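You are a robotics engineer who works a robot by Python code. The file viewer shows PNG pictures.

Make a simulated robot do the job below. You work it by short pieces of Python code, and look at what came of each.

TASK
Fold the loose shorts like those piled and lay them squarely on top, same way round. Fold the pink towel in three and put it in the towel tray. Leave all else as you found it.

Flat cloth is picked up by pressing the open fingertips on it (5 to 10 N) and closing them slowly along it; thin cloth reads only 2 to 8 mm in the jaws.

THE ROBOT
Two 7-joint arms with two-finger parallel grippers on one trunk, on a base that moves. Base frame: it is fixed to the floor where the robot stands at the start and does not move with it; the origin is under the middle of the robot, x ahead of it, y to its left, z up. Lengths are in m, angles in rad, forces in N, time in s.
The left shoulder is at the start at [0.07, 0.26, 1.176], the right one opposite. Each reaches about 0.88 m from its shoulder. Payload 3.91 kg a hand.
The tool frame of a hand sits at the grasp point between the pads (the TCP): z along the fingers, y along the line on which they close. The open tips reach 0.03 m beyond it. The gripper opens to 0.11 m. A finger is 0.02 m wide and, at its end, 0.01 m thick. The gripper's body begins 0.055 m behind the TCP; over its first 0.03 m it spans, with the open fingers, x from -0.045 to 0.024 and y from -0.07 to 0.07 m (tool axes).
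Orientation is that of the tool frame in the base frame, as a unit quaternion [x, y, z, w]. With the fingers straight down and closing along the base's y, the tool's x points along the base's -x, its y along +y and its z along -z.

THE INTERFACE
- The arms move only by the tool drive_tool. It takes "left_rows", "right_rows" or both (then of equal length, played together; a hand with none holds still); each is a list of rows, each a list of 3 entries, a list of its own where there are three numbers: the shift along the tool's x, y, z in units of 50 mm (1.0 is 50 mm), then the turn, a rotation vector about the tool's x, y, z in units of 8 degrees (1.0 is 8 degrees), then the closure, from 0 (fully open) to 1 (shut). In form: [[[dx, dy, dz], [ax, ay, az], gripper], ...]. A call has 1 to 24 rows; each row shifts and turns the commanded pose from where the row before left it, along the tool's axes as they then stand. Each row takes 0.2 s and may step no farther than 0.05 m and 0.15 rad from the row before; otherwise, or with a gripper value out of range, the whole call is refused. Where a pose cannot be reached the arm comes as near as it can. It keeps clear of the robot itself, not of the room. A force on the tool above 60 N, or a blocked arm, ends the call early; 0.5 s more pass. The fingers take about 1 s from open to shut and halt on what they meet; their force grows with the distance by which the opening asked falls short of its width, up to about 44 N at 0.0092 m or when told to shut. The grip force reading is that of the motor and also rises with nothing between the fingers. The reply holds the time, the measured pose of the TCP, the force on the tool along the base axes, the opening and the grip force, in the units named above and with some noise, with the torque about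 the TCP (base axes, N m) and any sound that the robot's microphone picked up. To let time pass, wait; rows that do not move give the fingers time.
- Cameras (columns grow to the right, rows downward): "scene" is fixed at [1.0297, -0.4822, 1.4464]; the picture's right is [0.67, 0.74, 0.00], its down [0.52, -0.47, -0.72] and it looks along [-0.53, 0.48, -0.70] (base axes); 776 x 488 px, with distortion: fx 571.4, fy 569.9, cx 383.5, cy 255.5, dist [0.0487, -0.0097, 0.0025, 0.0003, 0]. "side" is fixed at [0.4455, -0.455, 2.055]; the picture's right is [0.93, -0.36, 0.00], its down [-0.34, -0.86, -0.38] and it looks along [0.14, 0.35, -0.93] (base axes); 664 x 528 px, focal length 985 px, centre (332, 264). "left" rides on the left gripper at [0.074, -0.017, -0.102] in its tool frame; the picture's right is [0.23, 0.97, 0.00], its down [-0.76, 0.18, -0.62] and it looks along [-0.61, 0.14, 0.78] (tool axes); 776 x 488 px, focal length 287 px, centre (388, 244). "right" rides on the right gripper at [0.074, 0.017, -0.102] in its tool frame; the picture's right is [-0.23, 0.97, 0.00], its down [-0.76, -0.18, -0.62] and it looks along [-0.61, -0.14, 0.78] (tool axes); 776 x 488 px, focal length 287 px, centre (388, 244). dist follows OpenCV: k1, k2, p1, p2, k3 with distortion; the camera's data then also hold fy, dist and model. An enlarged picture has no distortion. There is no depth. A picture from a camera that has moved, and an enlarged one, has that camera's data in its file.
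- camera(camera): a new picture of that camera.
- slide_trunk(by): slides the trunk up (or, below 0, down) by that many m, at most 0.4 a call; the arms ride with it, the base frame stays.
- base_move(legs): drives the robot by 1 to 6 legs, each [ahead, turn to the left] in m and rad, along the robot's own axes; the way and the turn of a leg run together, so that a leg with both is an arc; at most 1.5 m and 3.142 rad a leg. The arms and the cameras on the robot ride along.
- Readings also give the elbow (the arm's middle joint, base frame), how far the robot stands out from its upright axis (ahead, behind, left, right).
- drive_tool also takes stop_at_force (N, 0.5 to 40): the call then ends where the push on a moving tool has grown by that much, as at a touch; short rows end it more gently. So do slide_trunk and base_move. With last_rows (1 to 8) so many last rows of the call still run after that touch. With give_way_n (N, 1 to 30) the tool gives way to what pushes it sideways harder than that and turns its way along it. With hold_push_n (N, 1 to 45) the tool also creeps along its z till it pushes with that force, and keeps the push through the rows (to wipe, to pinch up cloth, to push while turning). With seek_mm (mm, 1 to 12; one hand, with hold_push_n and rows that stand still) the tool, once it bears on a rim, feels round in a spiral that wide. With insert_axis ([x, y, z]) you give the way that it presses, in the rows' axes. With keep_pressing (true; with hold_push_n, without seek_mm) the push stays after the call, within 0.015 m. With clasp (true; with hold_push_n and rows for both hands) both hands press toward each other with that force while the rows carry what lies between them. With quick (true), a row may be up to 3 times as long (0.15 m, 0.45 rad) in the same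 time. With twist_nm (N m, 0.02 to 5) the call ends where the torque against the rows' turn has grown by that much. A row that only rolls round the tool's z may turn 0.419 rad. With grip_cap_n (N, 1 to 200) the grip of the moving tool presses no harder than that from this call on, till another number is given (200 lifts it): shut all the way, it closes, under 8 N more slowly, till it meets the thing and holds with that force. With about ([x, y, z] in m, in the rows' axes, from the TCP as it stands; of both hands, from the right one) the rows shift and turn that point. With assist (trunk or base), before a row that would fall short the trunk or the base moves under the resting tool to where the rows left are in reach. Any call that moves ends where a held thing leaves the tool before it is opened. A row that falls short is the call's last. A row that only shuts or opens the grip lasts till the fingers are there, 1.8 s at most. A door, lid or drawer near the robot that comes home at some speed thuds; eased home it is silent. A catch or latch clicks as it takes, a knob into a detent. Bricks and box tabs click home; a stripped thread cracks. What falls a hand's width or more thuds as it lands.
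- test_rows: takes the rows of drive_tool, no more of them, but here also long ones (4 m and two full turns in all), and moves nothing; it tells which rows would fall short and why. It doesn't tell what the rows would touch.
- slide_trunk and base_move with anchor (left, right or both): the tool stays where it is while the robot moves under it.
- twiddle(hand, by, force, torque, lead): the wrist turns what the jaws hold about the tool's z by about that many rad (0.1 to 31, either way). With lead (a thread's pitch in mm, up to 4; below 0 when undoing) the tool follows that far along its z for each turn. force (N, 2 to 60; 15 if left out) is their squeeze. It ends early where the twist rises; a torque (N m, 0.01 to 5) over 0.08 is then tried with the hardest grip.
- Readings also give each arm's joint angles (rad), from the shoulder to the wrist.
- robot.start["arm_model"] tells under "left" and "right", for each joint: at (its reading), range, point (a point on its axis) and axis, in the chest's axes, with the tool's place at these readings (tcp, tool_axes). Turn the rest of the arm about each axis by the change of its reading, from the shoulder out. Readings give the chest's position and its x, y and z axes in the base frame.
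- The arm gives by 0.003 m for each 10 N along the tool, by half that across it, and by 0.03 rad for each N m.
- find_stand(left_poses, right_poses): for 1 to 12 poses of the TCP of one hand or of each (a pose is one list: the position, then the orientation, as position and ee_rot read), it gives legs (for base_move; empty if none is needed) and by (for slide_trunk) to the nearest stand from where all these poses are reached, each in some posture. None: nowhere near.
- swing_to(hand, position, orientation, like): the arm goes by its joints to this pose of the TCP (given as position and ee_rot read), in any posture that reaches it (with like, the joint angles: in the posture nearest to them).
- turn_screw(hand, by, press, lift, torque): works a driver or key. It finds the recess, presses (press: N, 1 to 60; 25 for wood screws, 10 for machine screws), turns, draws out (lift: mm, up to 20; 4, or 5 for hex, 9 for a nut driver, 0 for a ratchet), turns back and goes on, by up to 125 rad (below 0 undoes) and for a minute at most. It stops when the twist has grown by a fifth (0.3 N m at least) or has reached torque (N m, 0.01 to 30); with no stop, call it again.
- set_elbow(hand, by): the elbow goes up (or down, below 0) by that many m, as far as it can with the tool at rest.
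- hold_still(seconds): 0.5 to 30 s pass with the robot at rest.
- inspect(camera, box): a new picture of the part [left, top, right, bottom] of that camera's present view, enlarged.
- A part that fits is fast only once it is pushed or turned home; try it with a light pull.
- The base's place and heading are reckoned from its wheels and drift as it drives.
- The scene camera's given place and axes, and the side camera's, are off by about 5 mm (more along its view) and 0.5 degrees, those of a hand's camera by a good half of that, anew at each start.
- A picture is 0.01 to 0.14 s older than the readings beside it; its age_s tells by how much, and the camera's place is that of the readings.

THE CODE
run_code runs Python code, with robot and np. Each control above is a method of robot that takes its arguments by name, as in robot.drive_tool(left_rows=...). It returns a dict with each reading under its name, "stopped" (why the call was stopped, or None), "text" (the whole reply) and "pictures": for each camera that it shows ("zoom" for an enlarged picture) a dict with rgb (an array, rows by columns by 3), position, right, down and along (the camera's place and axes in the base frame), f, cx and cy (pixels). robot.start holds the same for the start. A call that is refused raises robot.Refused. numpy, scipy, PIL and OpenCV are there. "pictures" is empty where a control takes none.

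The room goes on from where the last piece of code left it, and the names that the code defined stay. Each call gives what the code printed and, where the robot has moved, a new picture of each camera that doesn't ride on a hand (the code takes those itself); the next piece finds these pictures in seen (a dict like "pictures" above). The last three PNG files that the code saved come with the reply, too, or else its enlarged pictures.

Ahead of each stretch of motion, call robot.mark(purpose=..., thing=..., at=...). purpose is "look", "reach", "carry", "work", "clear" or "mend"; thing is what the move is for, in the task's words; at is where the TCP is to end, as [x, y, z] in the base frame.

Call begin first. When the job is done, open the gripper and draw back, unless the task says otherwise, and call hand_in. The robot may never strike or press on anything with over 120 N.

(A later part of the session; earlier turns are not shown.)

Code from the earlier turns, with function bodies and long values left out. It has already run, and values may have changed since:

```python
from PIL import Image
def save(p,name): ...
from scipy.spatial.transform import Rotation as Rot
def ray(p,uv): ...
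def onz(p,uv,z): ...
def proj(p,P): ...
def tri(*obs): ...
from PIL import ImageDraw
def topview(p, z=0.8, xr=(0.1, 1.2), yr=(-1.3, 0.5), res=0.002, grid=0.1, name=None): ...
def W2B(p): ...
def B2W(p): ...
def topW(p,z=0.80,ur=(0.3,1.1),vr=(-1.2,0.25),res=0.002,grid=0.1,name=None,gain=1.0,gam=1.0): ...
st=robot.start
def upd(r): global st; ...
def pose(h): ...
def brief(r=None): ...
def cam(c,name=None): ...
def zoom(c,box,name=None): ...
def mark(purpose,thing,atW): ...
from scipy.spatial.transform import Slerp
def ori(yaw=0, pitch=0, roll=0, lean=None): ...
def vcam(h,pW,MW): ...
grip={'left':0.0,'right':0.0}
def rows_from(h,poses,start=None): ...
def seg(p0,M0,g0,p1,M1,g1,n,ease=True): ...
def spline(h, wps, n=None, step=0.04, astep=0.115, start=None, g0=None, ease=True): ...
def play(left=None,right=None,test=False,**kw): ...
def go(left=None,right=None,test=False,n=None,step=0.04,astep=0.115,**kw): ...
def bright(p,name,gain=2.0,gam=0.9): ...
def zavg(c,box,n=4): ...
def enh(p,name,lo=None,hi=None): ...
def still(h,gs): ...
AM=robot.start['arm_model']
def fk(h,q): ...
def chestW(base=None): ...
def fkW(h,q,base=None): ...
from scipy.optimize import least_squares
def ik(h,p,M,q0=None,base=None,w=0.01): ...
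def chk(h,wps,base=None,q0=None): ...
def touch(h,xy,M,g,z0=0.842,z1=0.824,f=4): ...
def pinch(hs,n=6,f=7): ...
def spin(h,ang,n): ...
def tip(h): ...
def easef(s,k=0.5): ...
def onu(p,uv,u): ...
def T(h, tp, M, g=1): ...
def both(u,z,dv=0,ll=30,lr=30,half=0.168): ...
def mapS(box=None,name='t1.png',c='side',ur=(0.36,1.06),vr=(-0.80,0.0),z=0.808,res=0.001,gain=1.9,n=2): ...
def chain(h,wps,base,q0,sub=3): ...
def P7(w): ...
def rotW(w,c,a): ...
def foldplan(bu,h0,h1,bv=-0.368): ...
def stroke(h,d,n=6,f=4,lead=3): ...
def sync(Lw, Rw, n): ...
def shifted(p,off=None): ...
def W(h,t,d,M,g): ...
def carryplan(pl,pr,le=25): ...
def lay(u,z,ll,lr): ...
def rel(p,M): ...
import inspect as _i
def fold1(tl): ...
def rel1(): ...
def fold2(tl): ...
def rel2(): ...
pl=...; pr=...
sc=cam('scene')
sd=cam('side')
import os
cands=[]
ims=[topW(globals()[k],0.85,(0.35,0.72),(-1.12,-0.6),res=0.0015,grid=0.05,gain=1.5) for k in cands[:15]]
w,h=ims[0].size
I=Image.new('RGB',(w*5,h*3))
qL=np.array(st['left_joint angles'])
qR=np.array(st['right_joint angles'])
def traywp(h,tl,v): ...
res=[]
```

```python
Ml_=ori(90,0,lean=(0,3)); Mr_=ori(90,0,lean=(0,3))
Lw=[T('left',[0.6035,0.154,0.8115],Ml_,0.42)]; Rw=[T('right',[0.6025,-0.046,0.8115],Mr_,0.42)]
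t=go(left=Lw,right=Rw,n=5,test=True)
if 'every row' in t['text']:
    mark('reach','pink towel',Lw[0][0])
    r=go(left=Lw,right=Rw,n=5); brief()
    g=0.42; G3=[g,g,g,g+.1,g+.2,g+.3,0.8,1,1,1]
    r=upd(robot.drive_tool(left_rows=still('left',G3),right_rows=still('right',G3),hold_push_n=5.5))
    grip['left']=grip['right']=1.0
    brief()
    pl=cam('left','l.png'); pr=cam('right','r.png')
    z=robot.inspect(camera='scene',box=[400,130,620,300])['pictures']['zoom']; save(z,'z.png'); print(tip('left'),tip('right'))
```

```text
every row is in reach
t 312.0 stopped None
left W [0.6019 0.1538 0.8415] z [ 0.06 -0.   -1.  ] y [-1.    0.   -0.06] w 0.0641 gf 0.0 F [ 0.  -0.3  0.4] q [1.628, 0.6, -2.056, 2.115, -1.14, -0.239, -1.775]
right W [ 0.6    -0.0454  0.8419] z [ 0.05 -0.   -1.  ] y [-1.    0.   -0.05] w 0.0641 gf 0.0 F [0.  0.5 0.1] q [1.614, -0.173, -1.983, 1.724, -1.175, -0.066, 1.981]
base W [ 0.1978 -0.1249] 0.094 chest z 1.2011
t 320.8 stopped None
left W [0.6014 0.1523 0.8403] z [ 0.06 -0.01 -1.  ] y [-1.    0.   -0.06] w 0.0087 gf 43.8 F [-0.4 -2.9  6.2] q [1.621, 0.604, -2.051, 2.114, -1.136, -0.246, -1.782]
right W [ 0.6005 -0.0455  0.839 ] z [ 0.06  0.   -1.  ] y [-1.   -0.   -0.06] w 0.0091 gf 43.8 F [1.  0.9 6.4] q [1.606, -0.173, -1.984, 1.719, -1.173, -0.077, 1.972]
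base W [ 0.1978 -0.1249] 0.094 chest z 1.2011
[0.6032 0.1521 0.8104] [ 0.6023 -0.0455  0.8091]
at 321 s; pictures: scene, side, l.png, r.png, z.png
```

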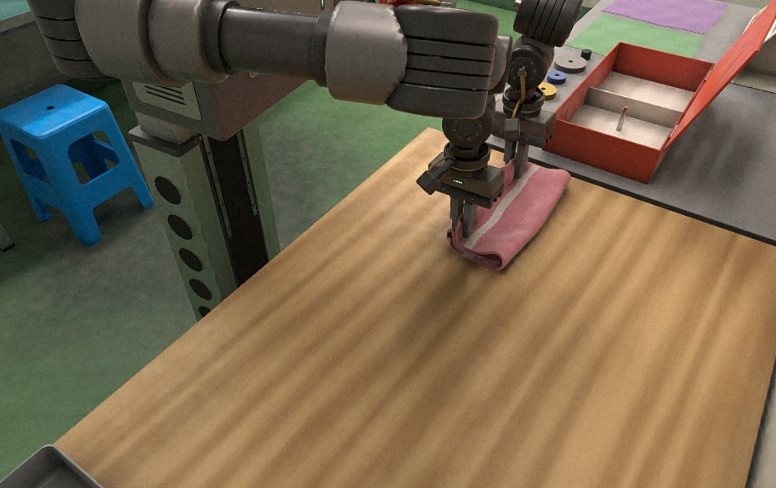

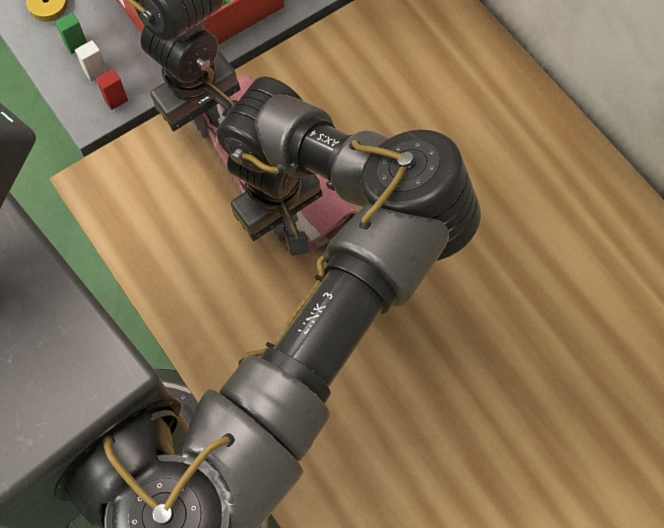

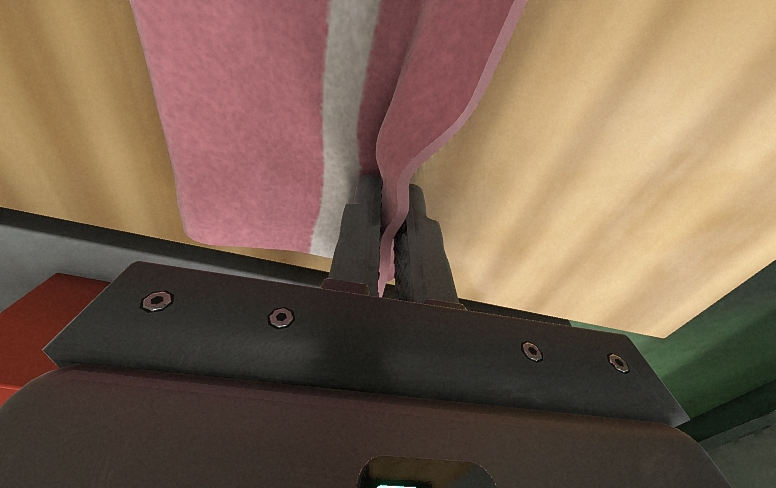

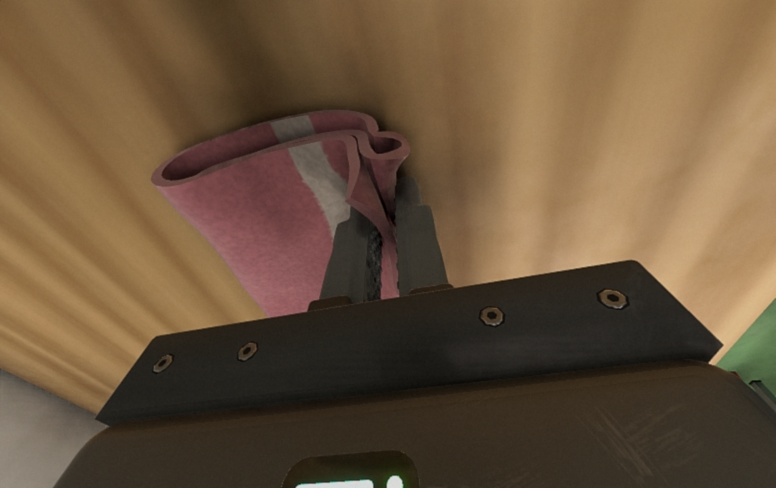

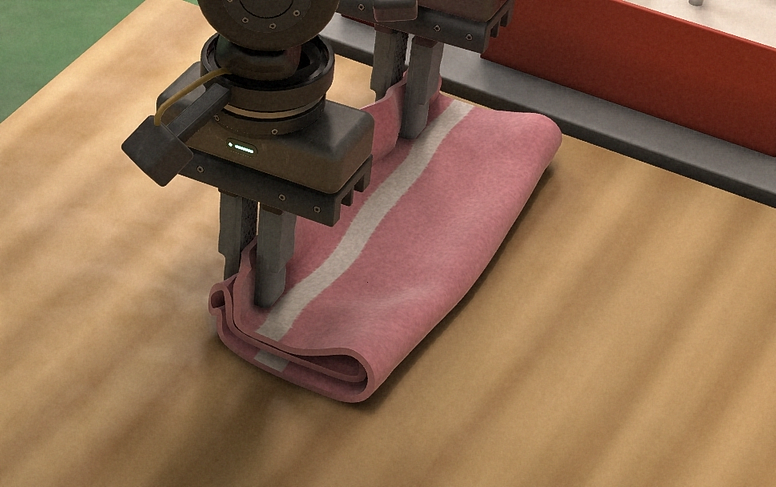

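```python
z=robot.inspect(camera='right',box=[310,95,450,235])['pictures']['zoom']; bright(z,'z.png',1.6)
z2=robot.inspect(camera='left',box=[320,120,500,290])['pictures']['zoom']; save(z2,'z2.png')
z3=robot.inspect(camera='scene',box=[435,195,515,275])['pictures']['zoom']; save(z3,'z3.png')
```

```text
at 321 s; pictures: z.png, z2.png, z3.png
```

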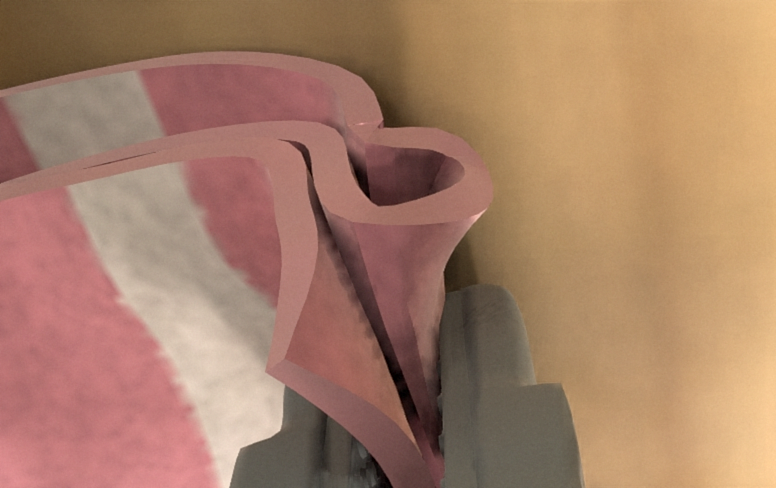

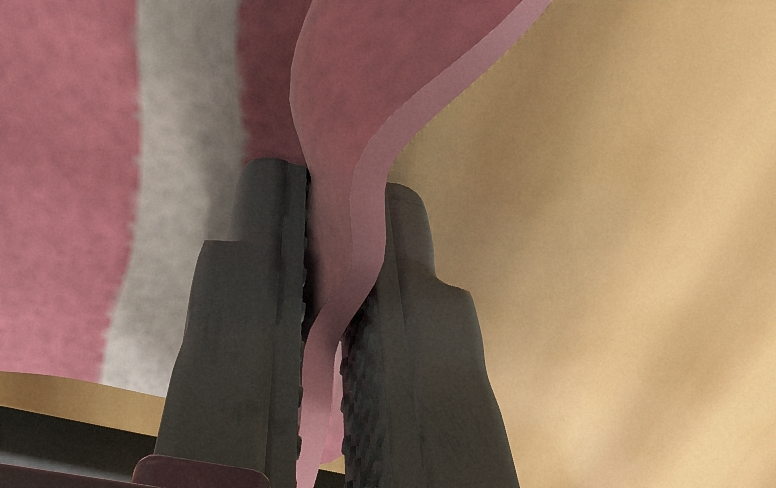

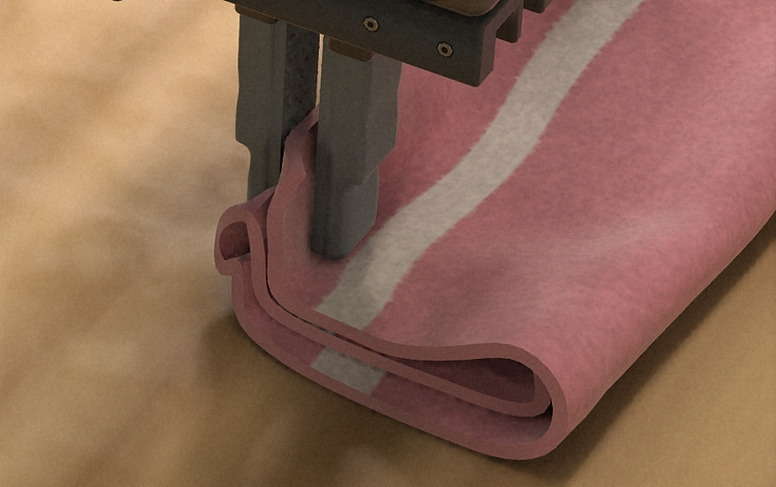

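```python
def liftw(h,v):
    return [T(h,[0.622,v,0.855],ori(90,0,lean=(0,3))),T(h,[0.655,v-0.003,0.92],ori(90,0,lean=(0,5))),T(h,[0.665,v-0.03,1.005],ori(90,0,lean=(0,8)))]
L=liftw('left',0.152); R=liftw('right',-0.0455)
P=sync(L,R,11); t=play(**P,test=True)
chk('left',L[-1:]); chk('right',R[-1:])
if 'every row' in t['text']:
    mark('carry','pink towel',L[-1][0])
    r=play(**P); brief()
    pl=cam('left','l.png'); pr=cam('right','r.png')
    z=robot.inspect(camera='scene',box=[400,40,680,300])['pictures']['zoom']; save(z,'z.png'); print(tip('left'),tip('right'))
```

```text
every row is in reach
left [0.661 0.122 1.035] q [ 2.02  0.53 -1.87  2.08 -1.31  0.17 -1.7 ] err 0.000 0.00 elbow [0.53 0.34 1.34]
right [ 0.661 -0.076  1.035] q [ 1.99 -0.01 -1.77  1.8  -1.32  0.23  1.9 ] err 0.000 0.00 elbow [ 0.63 -0.31  1.35]
t 323.5 stopped None
left W [0.6627 0.1228 1.0318] z [ 0.13  0.   -0.99] y [-0.99  0.   -0.13] w 0.0084 gf 44.0 F [-0.2 -1.6 -0.4] q [2.101, 0.501, -2.009, 2.077, -1.187, 0.195, -1.7]
right W [ 0.6621 -0.0753  1.032 ] z [ 0.13 -0.   -0.99] y [-0.99  0.   -0.13] w 0.009 gf 44.6 F [-0.2  2.  -0.6] q [2.063, -0.03, -1.887, 1.806, -1.182, 0.286, 1.93]
base W [ 0.1978 -0.1249] 0.094 chest z 1.2
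[0.6665 0.1229 1.002 ] [ 0.6659 -0.0753  1.0022]
at 324 s; pictures: scene, side, l.png, r.png, z.png
```

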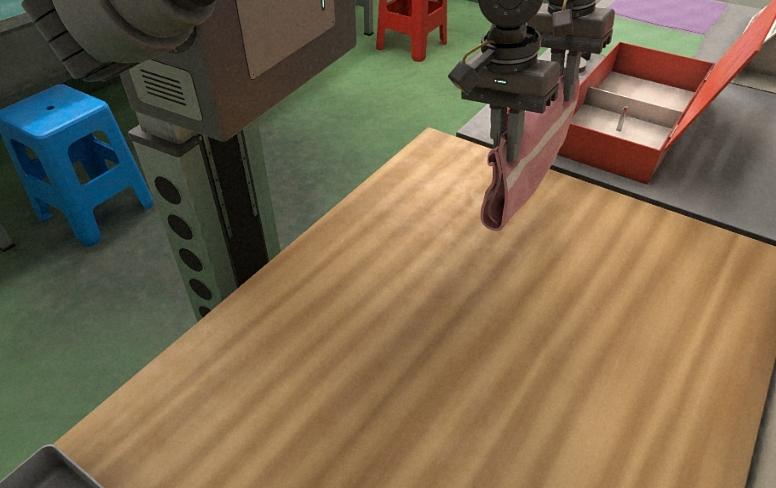

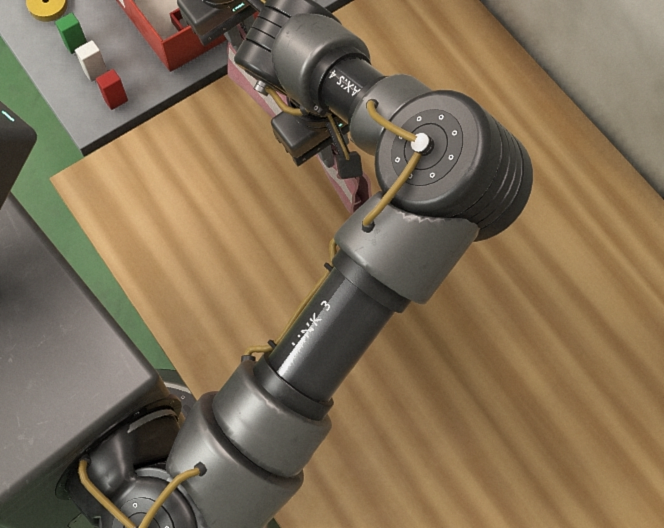

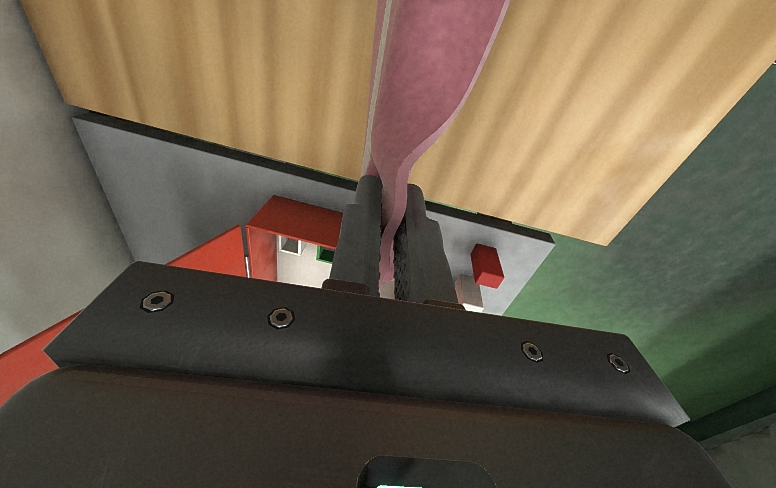

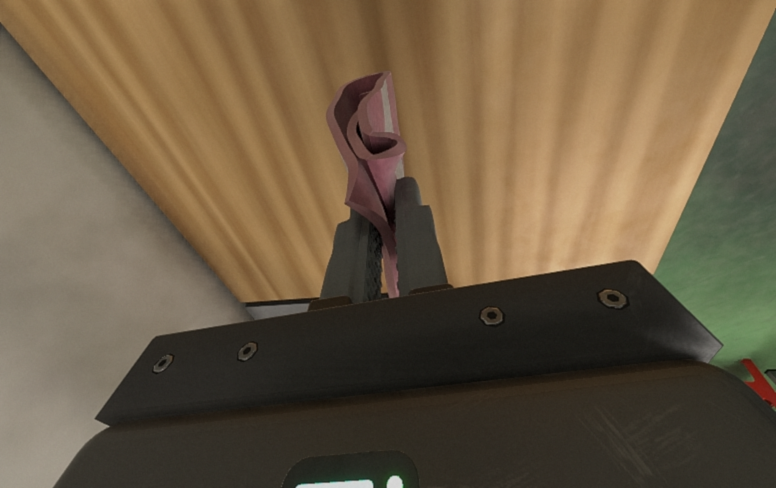

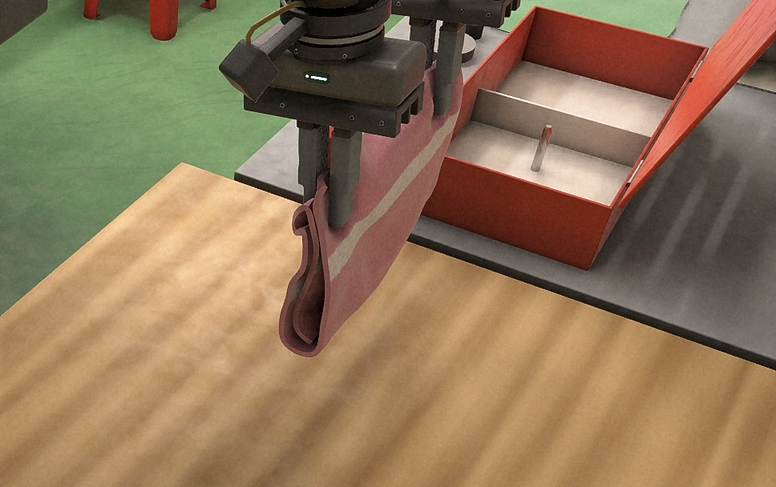

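```python
def ray(p,uv):
    d=np.array(p['along'])+np.array(p['right'])*(uv[0]-p['cx'])/p['f']+np.array(p['down'])*(uv[1]-p['cy'])/p['f']; return np.array(p['position']),d
def onv(p,uv,v):
    o,d=ray(p,uv); o=B2W(o); d=B2W(d); return o+d*(v-o[1])/d[1]
print('bottom',onv(z,(303,356),-0.118),'fold top',onv(z,(298,208),-0.118),'tip',onv(z,(338,228),-0.085))
def simlegs(b,legs,n=6):
    u,v,h=b; out=[(u,v,h)]
    for d,a in legs:
        for i in range(n):
            hm=h+a/n/2; s=d/n*(np.sinc(a/n/2/np.pi)); u+=s*np.cos(hm); v+=s*np.sin(hm); h+=a/n; out.append((u,v,h))
    return out
b0=(0.1978,-0.1249,0.094); tgt=np.array([0.13,-0.45,-0.68])
def legsof(x): return [[x[0],0.0],[0.06,-1.33],[x[1],0.0],[0.10,tgt[2]-b0[2]+1.33]]
s=least_squares(lambda x:np.array(simlegs(b0,legsof(x))[-1][:2])-tgt[:2],[-0.2,0.2]); legs=legsof(s.x); print(np.round(legs,3))
qL=np.array(st['left_joint angles']); qR=np.array(st['right_joint angles'])
for b in simlegs(b0,legs,3):
    B=(*b,1.2); l=fkW('left',qL,B); r_=fkW('right',qR,B)
    print(np.round(b,2),'L',l[0][:2].round(2),'R',r_[0][:2].round(2),'elbL',l[2][3].round(2),'elbR',r_[2][3].round(2),'leg %.2f %.2f'%(np.hypot(b[0]-.418,b[1]-.172),np.hypot(b[0]-.44,b[1]+1.09)))
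```

```text
bottom [ 0.6721 -0.118   0.9059] fold top [ 0.6499 -0.118   1.0304] tip [ 0.6689 -0.085   1.0025]
[[-0.239  0.   ]
 [ 0.06  -1.33 ]
 [ 0.203  0.   ]
 [ 0.1    0.556]]
[ 0.2  -0.12  0.09] L [0.66 0.12] R [ 0.66 -0.08] elbL [0.53 0.33 1.36] elbR [ 0.62 -0.31  1.37] leg 0.37 1.00
[ 0.12 -0.13  0.09] L [0.58 0.11] R [ 0.58 -0.09] elbL [0.45 0.32 1.36] elbR [ 0.54 -0.31  1.37] leg 0.43 1.01
[ 0.04 -0.14  0.09] L [0.51 0.11] R [ 0.5  -0.09] elbL [0.37 0.31 1.36] elbR [ 0.46 -0.32  1.37] leg 0.49 1.03
[-0.04 -0.15  0.09] L [0.43 0.1 ] R [ 0.43 -0.1 ] elbL [0.29 0.3  1.36] elbR [ 0.39 -0.33  1.37] leg 0.56 1.06
[-0.02 -0.15 -0.35] L [ 0.51 -0.13] R [ 0.42 -0.31] elbL [0.47 0.11 1.36] elbR [ 0.29 -0.5   1.37] leg 0.54 1.05
[-0.   -0.16 -0.79] L [ 0.48 -0.37] R [ 0.33 -0.49] elbL [ 0.56 -0.13  1.36] elbR [ 0.13 -0.6   1.37] leg 0.54 1.03
[ 0.01 -0.18 -1.24] L [ 0.36 -0.57] R [ 0.16 -0.62] elbL [ 0.52 -0.39  1.36] elbR [-0.07 -0.63  1.37] leg 0.54 1.01
[ 0.03 -0.24 -1.24] L [ 0.38 -0.64] R [ 0.19 -0.68] elbL [ 0.55 -0.46  1.36] elbR [-0.04 -0.7   1.37] leg 0.57 0.94
[ 0.05 -0.31 -1.24] L [ 0.4 -0.7] R [ 0.21 -0.75] elbL [ 0.57 -0.52  1.36] elbR [-0.02 -0.76  1.37] leg 0.60 0.88
[ 0.07 -0.37 -1.24] L [ 0.42 -0.76] R [ 0.23 -0.81] elbL [ 0.59 -0.59  1.36] elbR [-0.   -0.83  1.37] leg 0.64 0.81
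[ 0.09 -0.4  -1.05] L [ 0.5  -0.72] R [ 0.32 -0.8 ] elbL [ 0.64 -0.52  1.36] elbR [ 0.1  -0.86  1.37] leg 0.66 0.78
[ 0.11 -0.43 -0.87] L [ 0.58 -0.67] R [ 0.41 -0.78] elbL [ 0.67 -0.44  1.36] elbR [ 0.2  -0.88  1.37] leg 0.68 0.74
[ 0.13 -0.45 -0.68] L [ 0.64 -0.6 ] R [ 0.5  -0.74] elbL [ 0.68 -0.36  1.36] elbR [ 0.31 -0.88  1.37] leg 0.69 0.71
at 324 s; pictures: none, as the robot has not moved
```

```python
mark('carry','pink towel',[0.50,-0.74,1.03])
r=upd(robot.base_move(legs=[[float(a),float(b)] for a,b in legs])); brief()
pl=cam('left','l.png'); pr=cam('right','r.png'); print(tip('left'),tip('right'), B2W(st['right_elbow']))
```

```text
t 333.1 stopped None
left W [ 0.6381 -0.5867  1.0314] z [ 0.1  -0.09 -0.99] y [-0.72  0.69 -0.13] w 0.0081 gf 44.0 F [-1.  -0.7 -0.3] q [2.1, 0.501, -2.005, 2.08, -1.189, 0.188, -1.703]
right W [ 0.502  -0.73    1.0317] z [ 0.09 -0.09 -0.99] y [-0.72  0.68 -0.13] w 0.0085 gf 44.2 F [ 0.7  1.3 -0.6] q [2.063, -0.035, -1.885, 1.808, -1.187, 0.281, 1.932]
base W [ 0.1301 -0.447 ] -0.657 chest z 1.2001
[ 0.641  -0.5893  1.0017] [ 0.5048 -0.7328  1.002 ] [ 0.3182 -0.868   1.37  ]
at 334 s; pictures: scene, side, l.png, r.png
```

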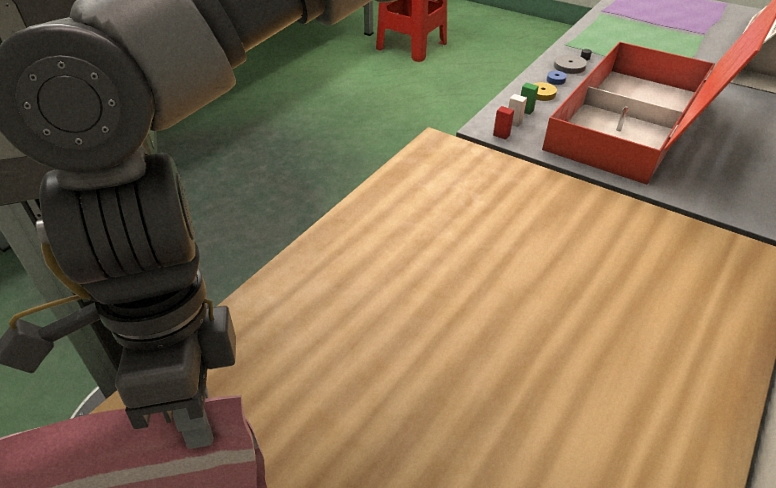

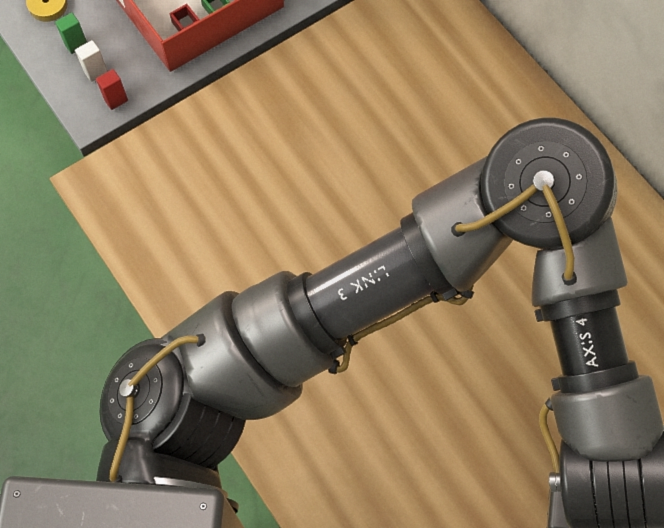

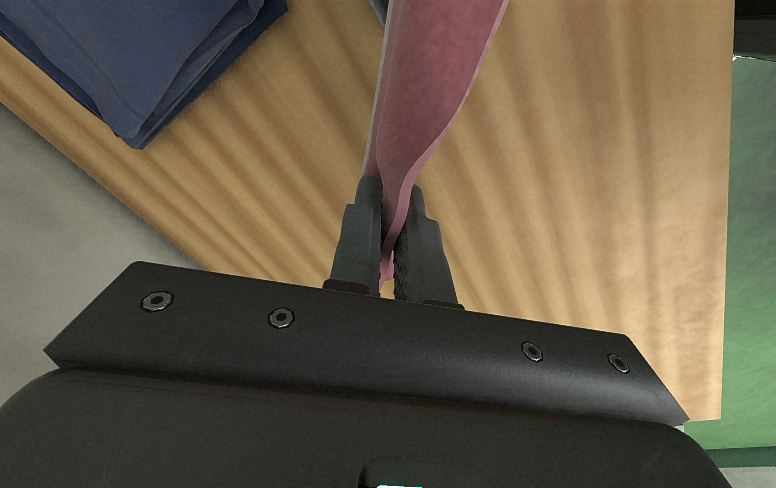

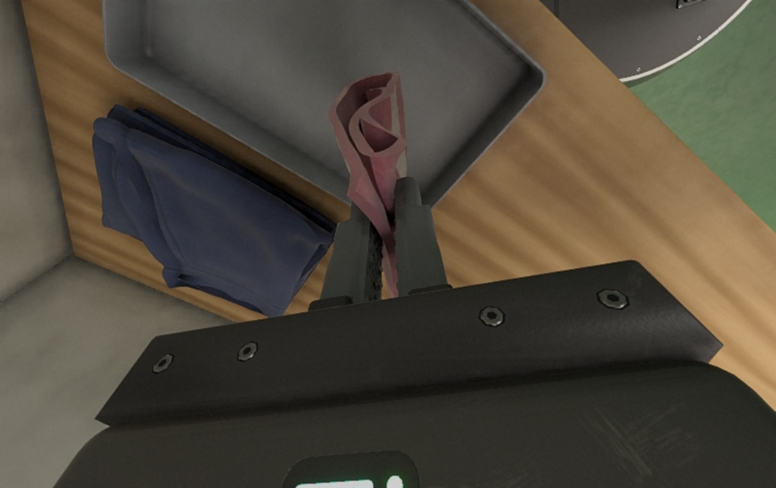

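```python
a=topW(pr,0.85,(0.33,1.0),(-1.12,-0.55),res=0.001,grid=0.05,gain=1.5)
b=topW(pr,0.803,(0.33,1.0),(-1.12,-0.55),res=0.001,grid=0.05,gain=1.5)
c=topW(pl,0.85,(0.33,1.0),(-1.12,-0.55),res=0.001,grid=0.05,gain=1.5)
I=Image.new('RGB',(a.width*3,a.height))
for i,x in enumerate((a,b,c)): I.paste(x,(i*x.width,0))
I.save('top.png'); R42=pr; L39=pl
print(B2W(np.array(pr['position'])))
```

```text
[ 0.4309 -0.7625  1.1312]
at 334 s; pictures: top.png
```

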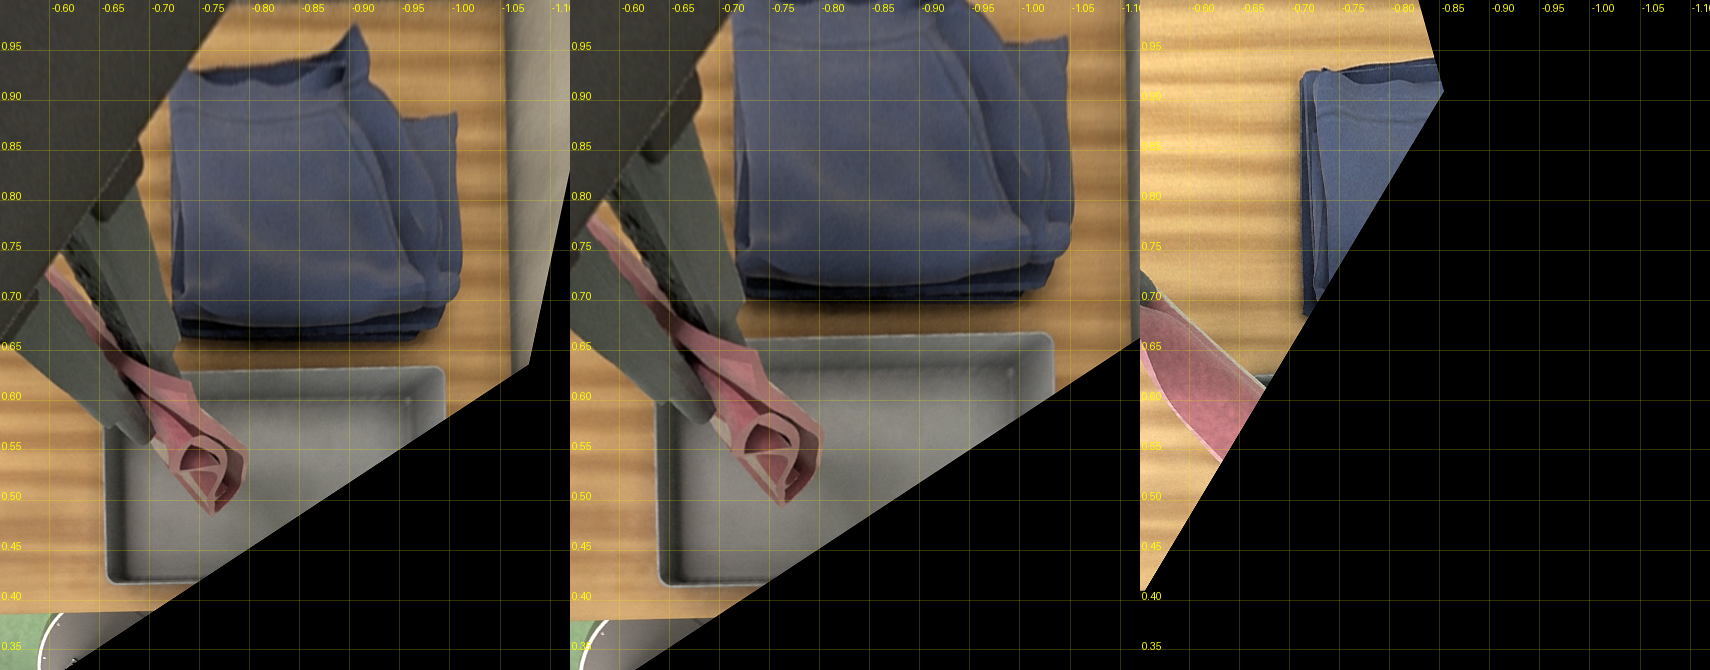

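```python
def bodymin(w):
    p,M,g=w; best=9
    X,Y=np.meshgrid(np.linspace(-0.045,0.024,8),np.linspace(-0.07,0.07,15))
    Q=p+(M@np.stack([X.ravel(),Y.ravel(),np.full(X.size,-0.055)])).T
    rim=np.array([[u,v,0.85] for u in (0.42,0.63) for v in np.linspace(-0.655,-0.996,70)]+[[u,v,0.85] for v in (-0.657,-0.994) for u in np.linspace(0.42,0.63,43)])
    return np.linalg.norm(Q[:,None]-rim[None],axis=2).min(), Q[:,2].min()
def lay(h,tl):
    v={'left':-0.725,'right':-0.9225}[h]; du={'left':-0.002,'right':0.002}[h]
    pts=[(0.582,0.962,8),(0.586,0.906,8),(0.562,0.882,12),(0.527,0.853,17),(0.498,0.824,20)]
    return [T(h,[u+du,v,z],ori(91,-tl,lean=(0,ln))) for u,z,ln in pts]
for tl in (0,6,10):
    print('tilt',tl)
    for h in ('left','right'):
        w=lay(h,tl); q0=np.array(st[h+'_joint angles'])
        worst,qs=chain(h,[pose(h)+(1,)]+w,None,q0,sub=4)
        print(h,np.round(worst,3),[fkW(h,q,None)[2][3][1].round(3) for q in qs],qs[1].round(2),qs[-1].round(2),np.round(bodymin(w[-1]),3))
```

```text
tilt 0
left [0. 0.] [np.float64(-0.347), np.float64(-0.513), np.float64(-0.522), np.float64(-0.545), np.float64(-0.578), np.float64(-0.602)] [ 1.94  0.04 -1.94  1.66 -1.27  0.23 -0.88] [ 1.69 -0.27 -2.09  1.7  -1.31 -0.13 -0.5 ] [0.035 0.88 ]
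right [0. 0.] [np.float64(-0.868), np.float64(-0.916), np.float64(-0.919), np.float64(-0.951), np.float64(-0.985), np.float64(-1.005)] [ 1.98  0.07 -2.3   1.27 -0.87  0.51  0.61] [ 1.78  0.37 -2.33  1.74 -0.59 -0.13  0.64] [0.033 0.88 ]
tilt 6
left [0. 0.] [np.float64(-0.347), np.float64(-0.492), np.float64(-0.501), np.float64(-0.527), np.float64(-0.565), np.float64(-0.593)] [ 1.93  0.12 -1.92  1.77 -1.21  0.12 -0.83] [ 1.69 -0.22 -2.09  1.8  -1.28 -0.26 -0.45] [0.03  0.875]
right [0. 0.] [np.float64(-0.868), np.float64(-0.903), np.float64(-0.906), np.float64(-0.937), np.float64(-0.97), np.float64(-0.991)] [ 1.99  0.03 -2.3   1.31 -0.91  0.41  0.66] [ 1.79  0.3  -2.36  1.77 -0.64 -0.24  0.74] [0.029 0.875]
tilt 10
left [0. 0.] [np.float64(-0.347), np.float64(-0.478), np.float64(-0.488), np.float64(-0.516), np.float64(-0.557), np.float64(-0.587)] [ 1.93  0.16 -1.91  1.84 -1.18  0.04 -0.81] [ 1.68 -0.2  -2.09  1.86 -1.26 -0.36 -0.43] [0.026 0.871]
right [0. 0.] [np.float64(-0.868), np.float64(-0.894), np.float64(-0.896), np.float64(-0.926), np.float64(-0.958), np.float64(-0.979)] [ 2.    0.   -2.31  1.33 -0.94  0.36  0.69] [ 1.8   0.25 -2.38  1.79 -0.69 -0.3   0.81] [0.025 0.871]
at 334 s; pictures: none, as the robot has not moved
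```

```python
LL=lay('left',4); RR=lay('right',8)
def midw(f,z):
    a0,b0_=tip('left'),tip('right'); a1=LL[0][0]+0.03*LL[0][1][:,2]; b1=RR[0][0]+0.03*RR[0][1][:,2]
    c=(a0+b0_)/2*(1-f)+(a1+b1)/2*f; d0=a0-b0_; d1=a1-b1
    an=np.arctan2(d0[1],d0[0])*(1-f)+np.arctan2(d1[1],d1[0])*f; e=0.0985*np.array([np.cos(an),np.sin(an),0]); c[2]=z
    out=[]
    for h,s,W in (('left',1,LL),('right',-1,RR)):
        M=Slerp([0,1],Rot.from_matrix([pose(h)[1],W[0][1]]))(f).as_matrix(); out.append(T(h,c+s*e,M))
    return out
m1=midw(0.35,0.998); m2=midw(0.7,0.988)
L=[m1[0],m2[0],LL[0]]; R=[m1[1],m2[1],RR[0]]
P=sync(L,R,14); t=play(**P,test=True)
if 'every row' in t['text']:
    mark('carry','pink towel',L[-1][0])
    r=play(**P); brief(); print(tip('left'),tip('right'), B2W(st['right_elbow']))
    pl=cam('left','l.png'); pr=cam('right','r.png')
    a=topW(pr,0.85,(0.33,0.75),(-1.12,-0.55),res=0.001,grid=0.05,gain=1.5)
    c=topW(pl,0.85,(0.33,0.75),(-1.12,-0.55),res=0.001,grid=0.05,gain=1.2)
    I=Image.new('RGB',(a.width*2,a.height))
    for i,x in enumerate((c,a)): I.paste(x,(i*x.width,0))
    I.save('top.png')
```

```text
every row is in reach
t 337.6 stopped None
left W [ 0.5759 -0.7222  0.991 ] z [ 0.14 -0.08 -0.99] y [-0.99 -0.02 -0.14] w 0.0083 gf 44.2 F [-0.3 -0.9 -0.4] q [1.932, 0.098, -1.922, 1.744, -1.239, 0.145, -0.84]
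right W [ 0.5798 -0.9176  0.9912] z [ 0.14 -0.14 -0.98] y [-0.99 -0.02 -0.14] w 0.0085 gf 43.4 F [ 0.   1.8 -0.3] q [1.962, 0.044, -2.22, 1.304, -1.016, 0.342, 0.623]
base W [ 0.1301 -0.447 ] -0.657 chest z 1.1997
[ 0.5802 -0.7245  0.9614] [ 0.584  -0.9217  0.9618] [ 0.3141 -0.907   1.327 ]
at 338 s; pictures: scene, side, l.png, r.png, top.png
```

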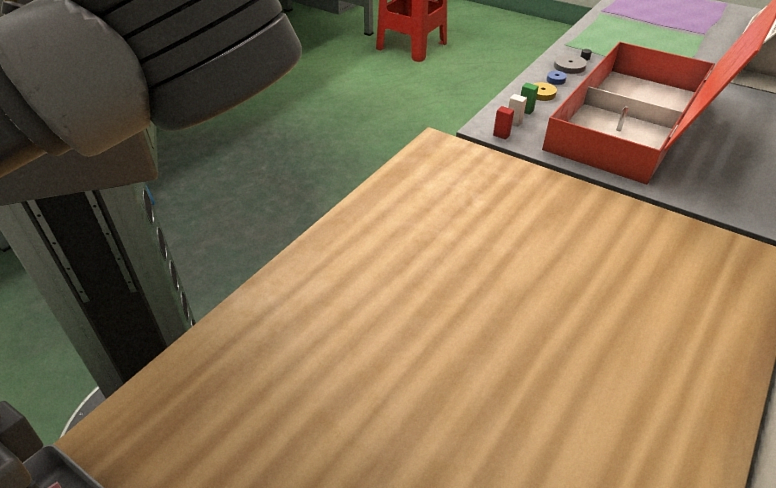

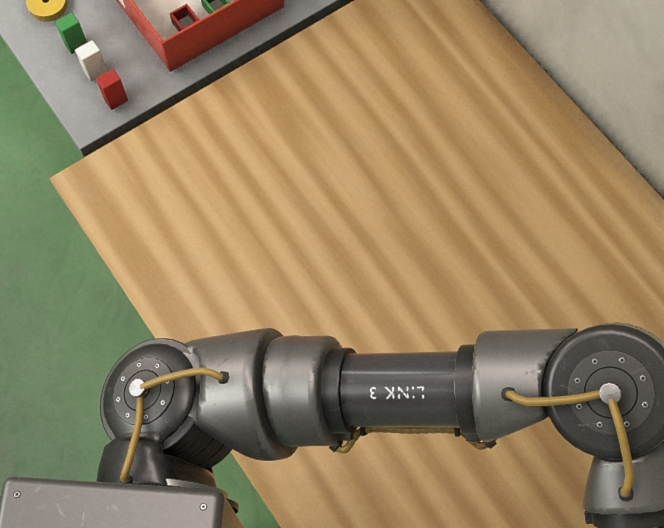

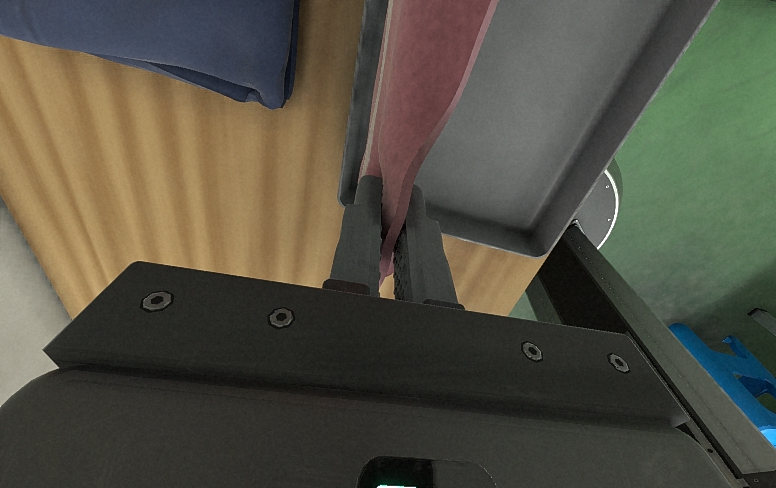

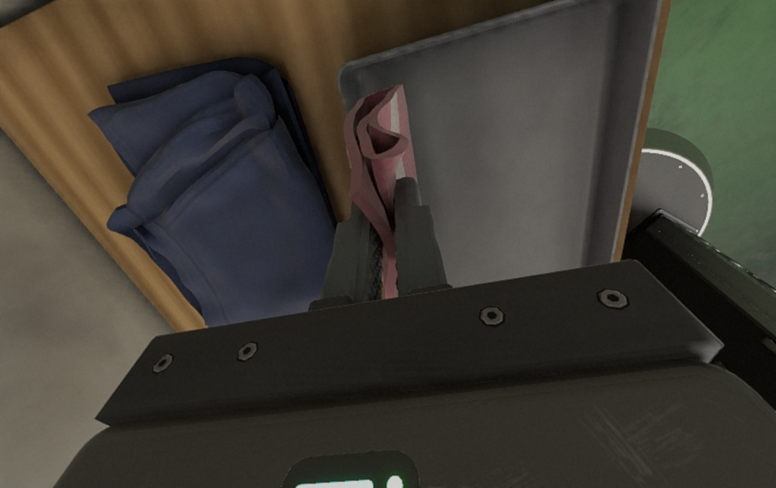

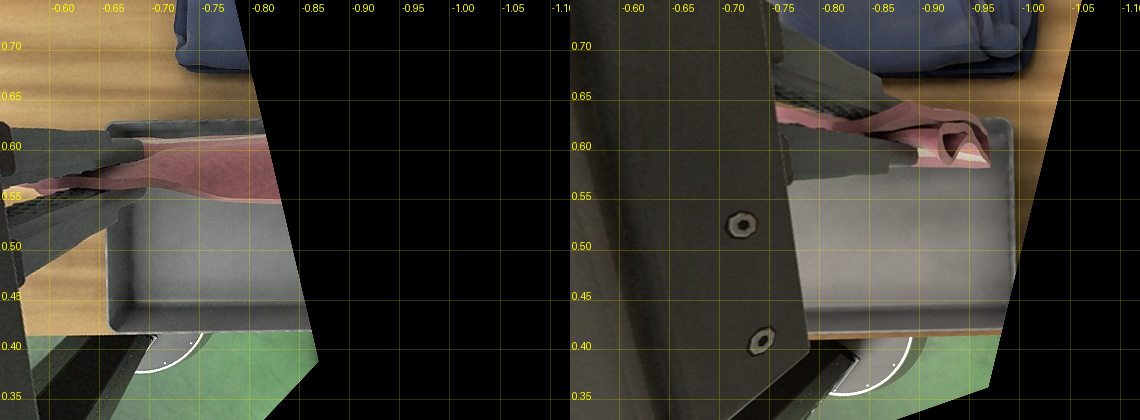

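```python
P=sync(LL[1:],RR[1:],14); t=play(**P,test=True)
if 'every row' in t['text']:
    mark('carry','pink towel',RR[-1][0])
    r=play(**P); brief(); print(tip('left'),tip('right'), B2W(st['right_elbow']))
    pl=cam('left','l.png'); pr=cam('right','r.png'); bright(pr,'r.png',1.4)
    a=topW(pr,0.815,(0.38,0.70),(-1.05,-0.6),res=0.0007,grid=0.05,gain=1.5)
    c=topW(pl,0.815,(0.38,0.70),(-1.05,-0.6),res=0.0007,grid=0.05,gain=1.2)
    I=Image.new('RGB',(a.width*2,a.height))
    for i,x in enumerate((c,a)): I.paste(x,(i*x.width,0))
    I.save('top.png')
```

```text
every row is in reach
t 341.6 stopped None
left W [ 0.4855 -0.7226  0.8525] z [ 0.33 -0.06 -0.94] y [-0.94 -0.02 -0.33] w 0.0081 gf 44.0 F [ 0.2 -1.9 -0.3] q [1.688, -0.234, -2.082, 1.766, -1.292, -0.209, -0.471]
right W [ 0.4897 -0.9185  0.852 ] z [ 0.33 -0.14 -0.93] y [-0.94 -0.02 -0.34] w 0.0085 gf 43.4 F [ 0.3  2.8 -0.7] q [1.693, 0.367, -2.155, 1.765, -0.846, -0.314, 0.688]
base W [ 0.1301 -0.447 ] -0.657 chest z 1.1997
[ 0.4955 -0.7245  0.8243] [ 0.4997 -0.9226  0.824 ] [ 0.2437 -1.0044  1.227 ]
at 342 s; pictures: scene, side, l.png, r.png, top.png
```

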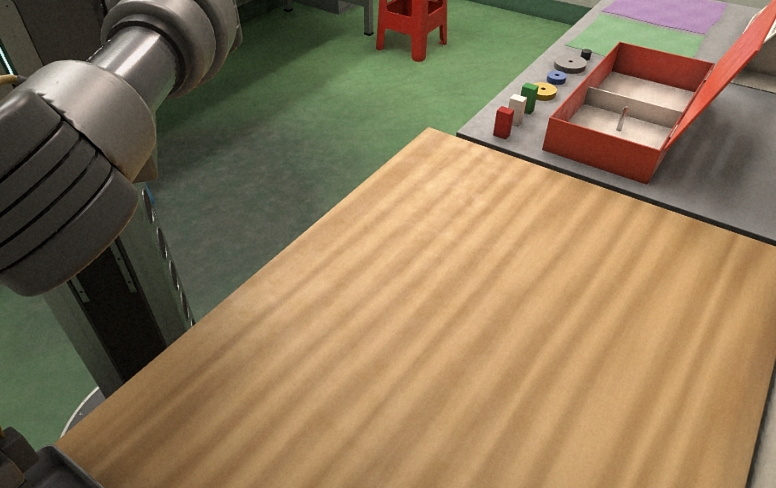

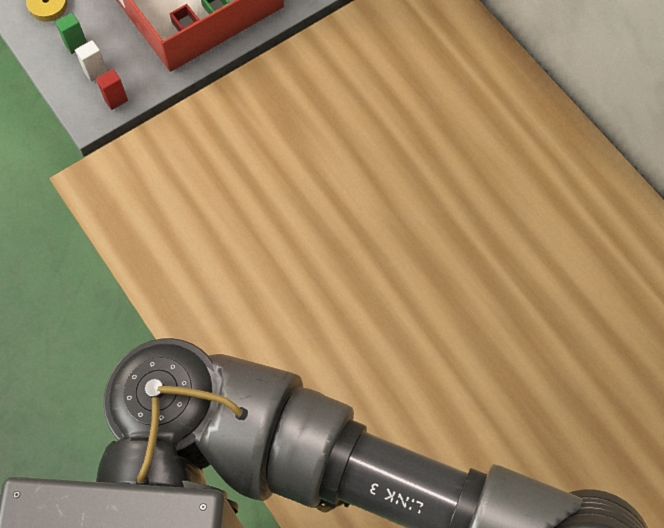

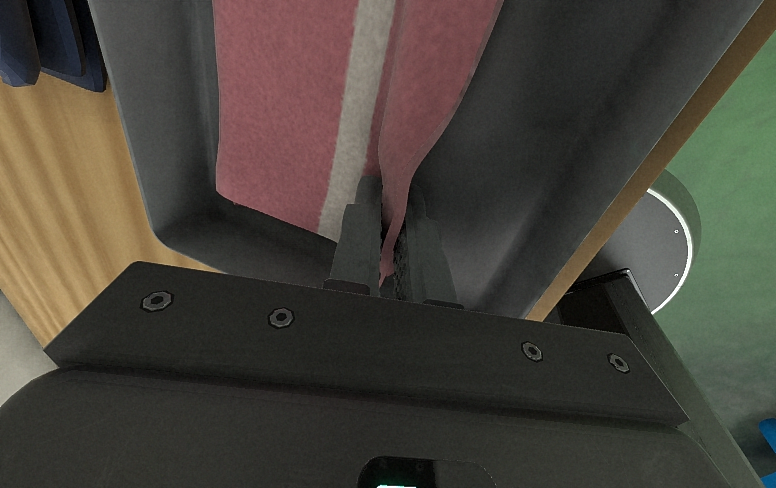

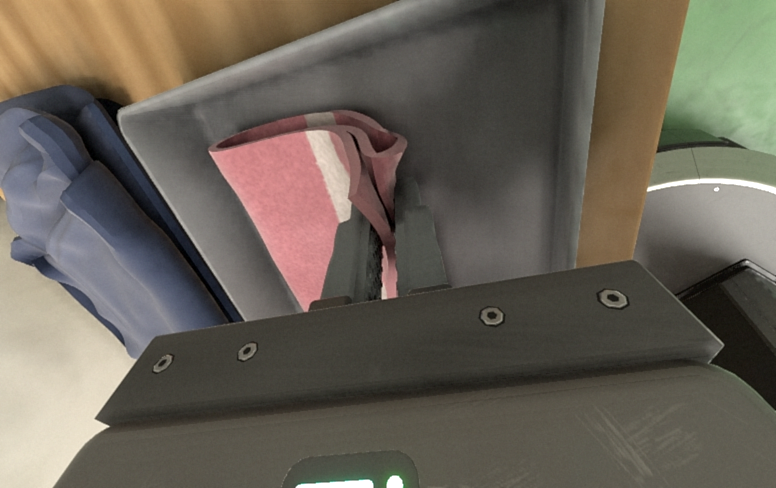

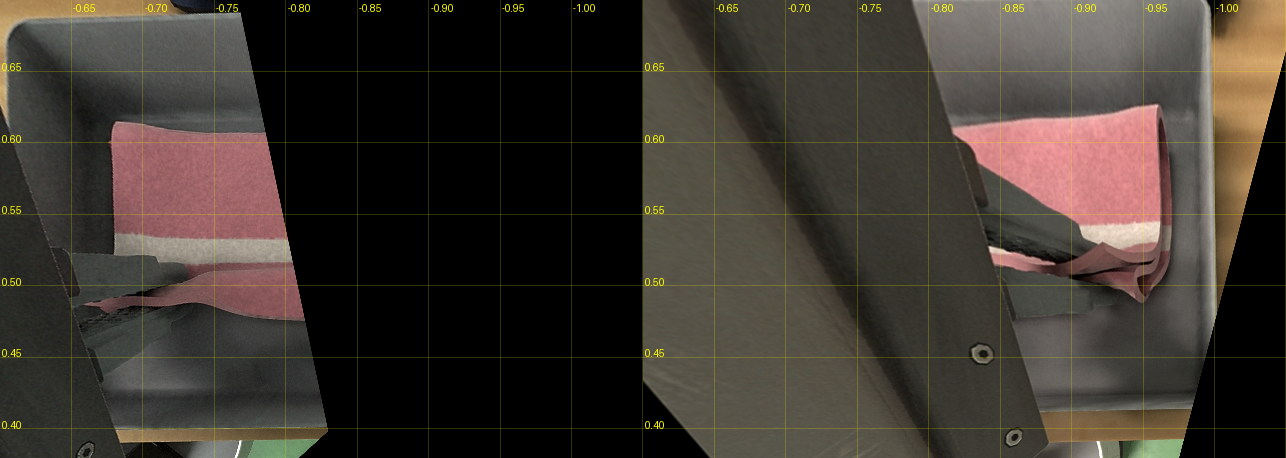

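```python
def rel3(h):
    v={'left':-0.7245,'right':-0.9226}[h]; du={'left':-0.001,'right':0.002}[h]; tl0={'left':4,'right':8}[h]
    pts=[(0.477,0.829,12,0,0,0.70),(0.460,0.838,4,1,0.002,0.70),(0.454,0.868,0,4,0.006,0.68),(0.47,0.94,0,10,0.03,0.4),(0.49,1.04,0,14,0.08,0.0)]
    return [T(h,[u+du,v+dv*(1.6 if h=='left' else 1),z],ori(91,-(tl0+dt),lean=(0,ln)),g) for u,z,ln,dt,dv,g in pts]
L=rel3('left'); R=rel3('right')
for h,w in (('left',L),('right',R)):
    worst,qs=chain(h,[pose(h)+(1,)]+w,None,np.array(st[h+'_joint angles']),sub=4)
    print(h,np.round(worst,3),[float(fkW(h,q,None)[2][3][1].round(3)) for q in qs],qs[2].round(2),qs[-1].round(2),[np.round(bodymin(x),3) for x in w[:2]])
P=sync(L,R,16); t=play(**P,test=True)
for p,M,g in P['right']: print((p+0.03*M[:,2]).round(3),round(g,2))
```

```text
left [0.004 0.017] [-0.595, -0.581, -0.56, -0.538, -0.482, -0.384] [ 1.68 -0.08 -1.96  1.84 -1.17 -0.11 -0.57] [ 2.64  0.13 -2.52  2.46 -0.25  0.04 -0.47] [array([0.049, 0.894]), array([0.066, 0.914])]
right [0. 0.] [-1.005, -0.995, -0.98, -0.963, -0.924, -0.862] [ 1.76  0.27 -2.17  1.71 -1.06 -0.06  0.75] [ 2.15 -0.03 -2.    1.72 -1.4   0.3   0.94] [array([0.045, 0.89 ]), array([0.062, 0.91 ])]
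every row is in reach
[ 0.493 -0.923  0.825] 0.91
[ 0.485 -0.923  0.827] 0.8
[ 0.478 -0.923  0.829] 0.7
[ 0.47  -0.922  0.832] 0.7
[ 0.462 -0.921  0.838] 0.7
[ 0.457 -0.918  0.86 ] 0.68
[ 0.457 -0.913  0.884] 0.62
[ 0.463 -0.905  0.907] 0.53
[ 0.469 -0.897  0.929] 0.45
[ 0.474 -0.889  0.949] 0.36
[ 0.478 -0.88   0.969] 0.29
[ 0.482 -0.871  0.987] 0.22
[ 0.485 -0.863  1.003] 0.15
[ 0.488 -0.855  1.018] 0.09
[ 0.49  -0.849  1.03 ] 0.04
[ 0.492 -0.843  1.04 ] 0.0
at 342 s; pictures: scene, side
```

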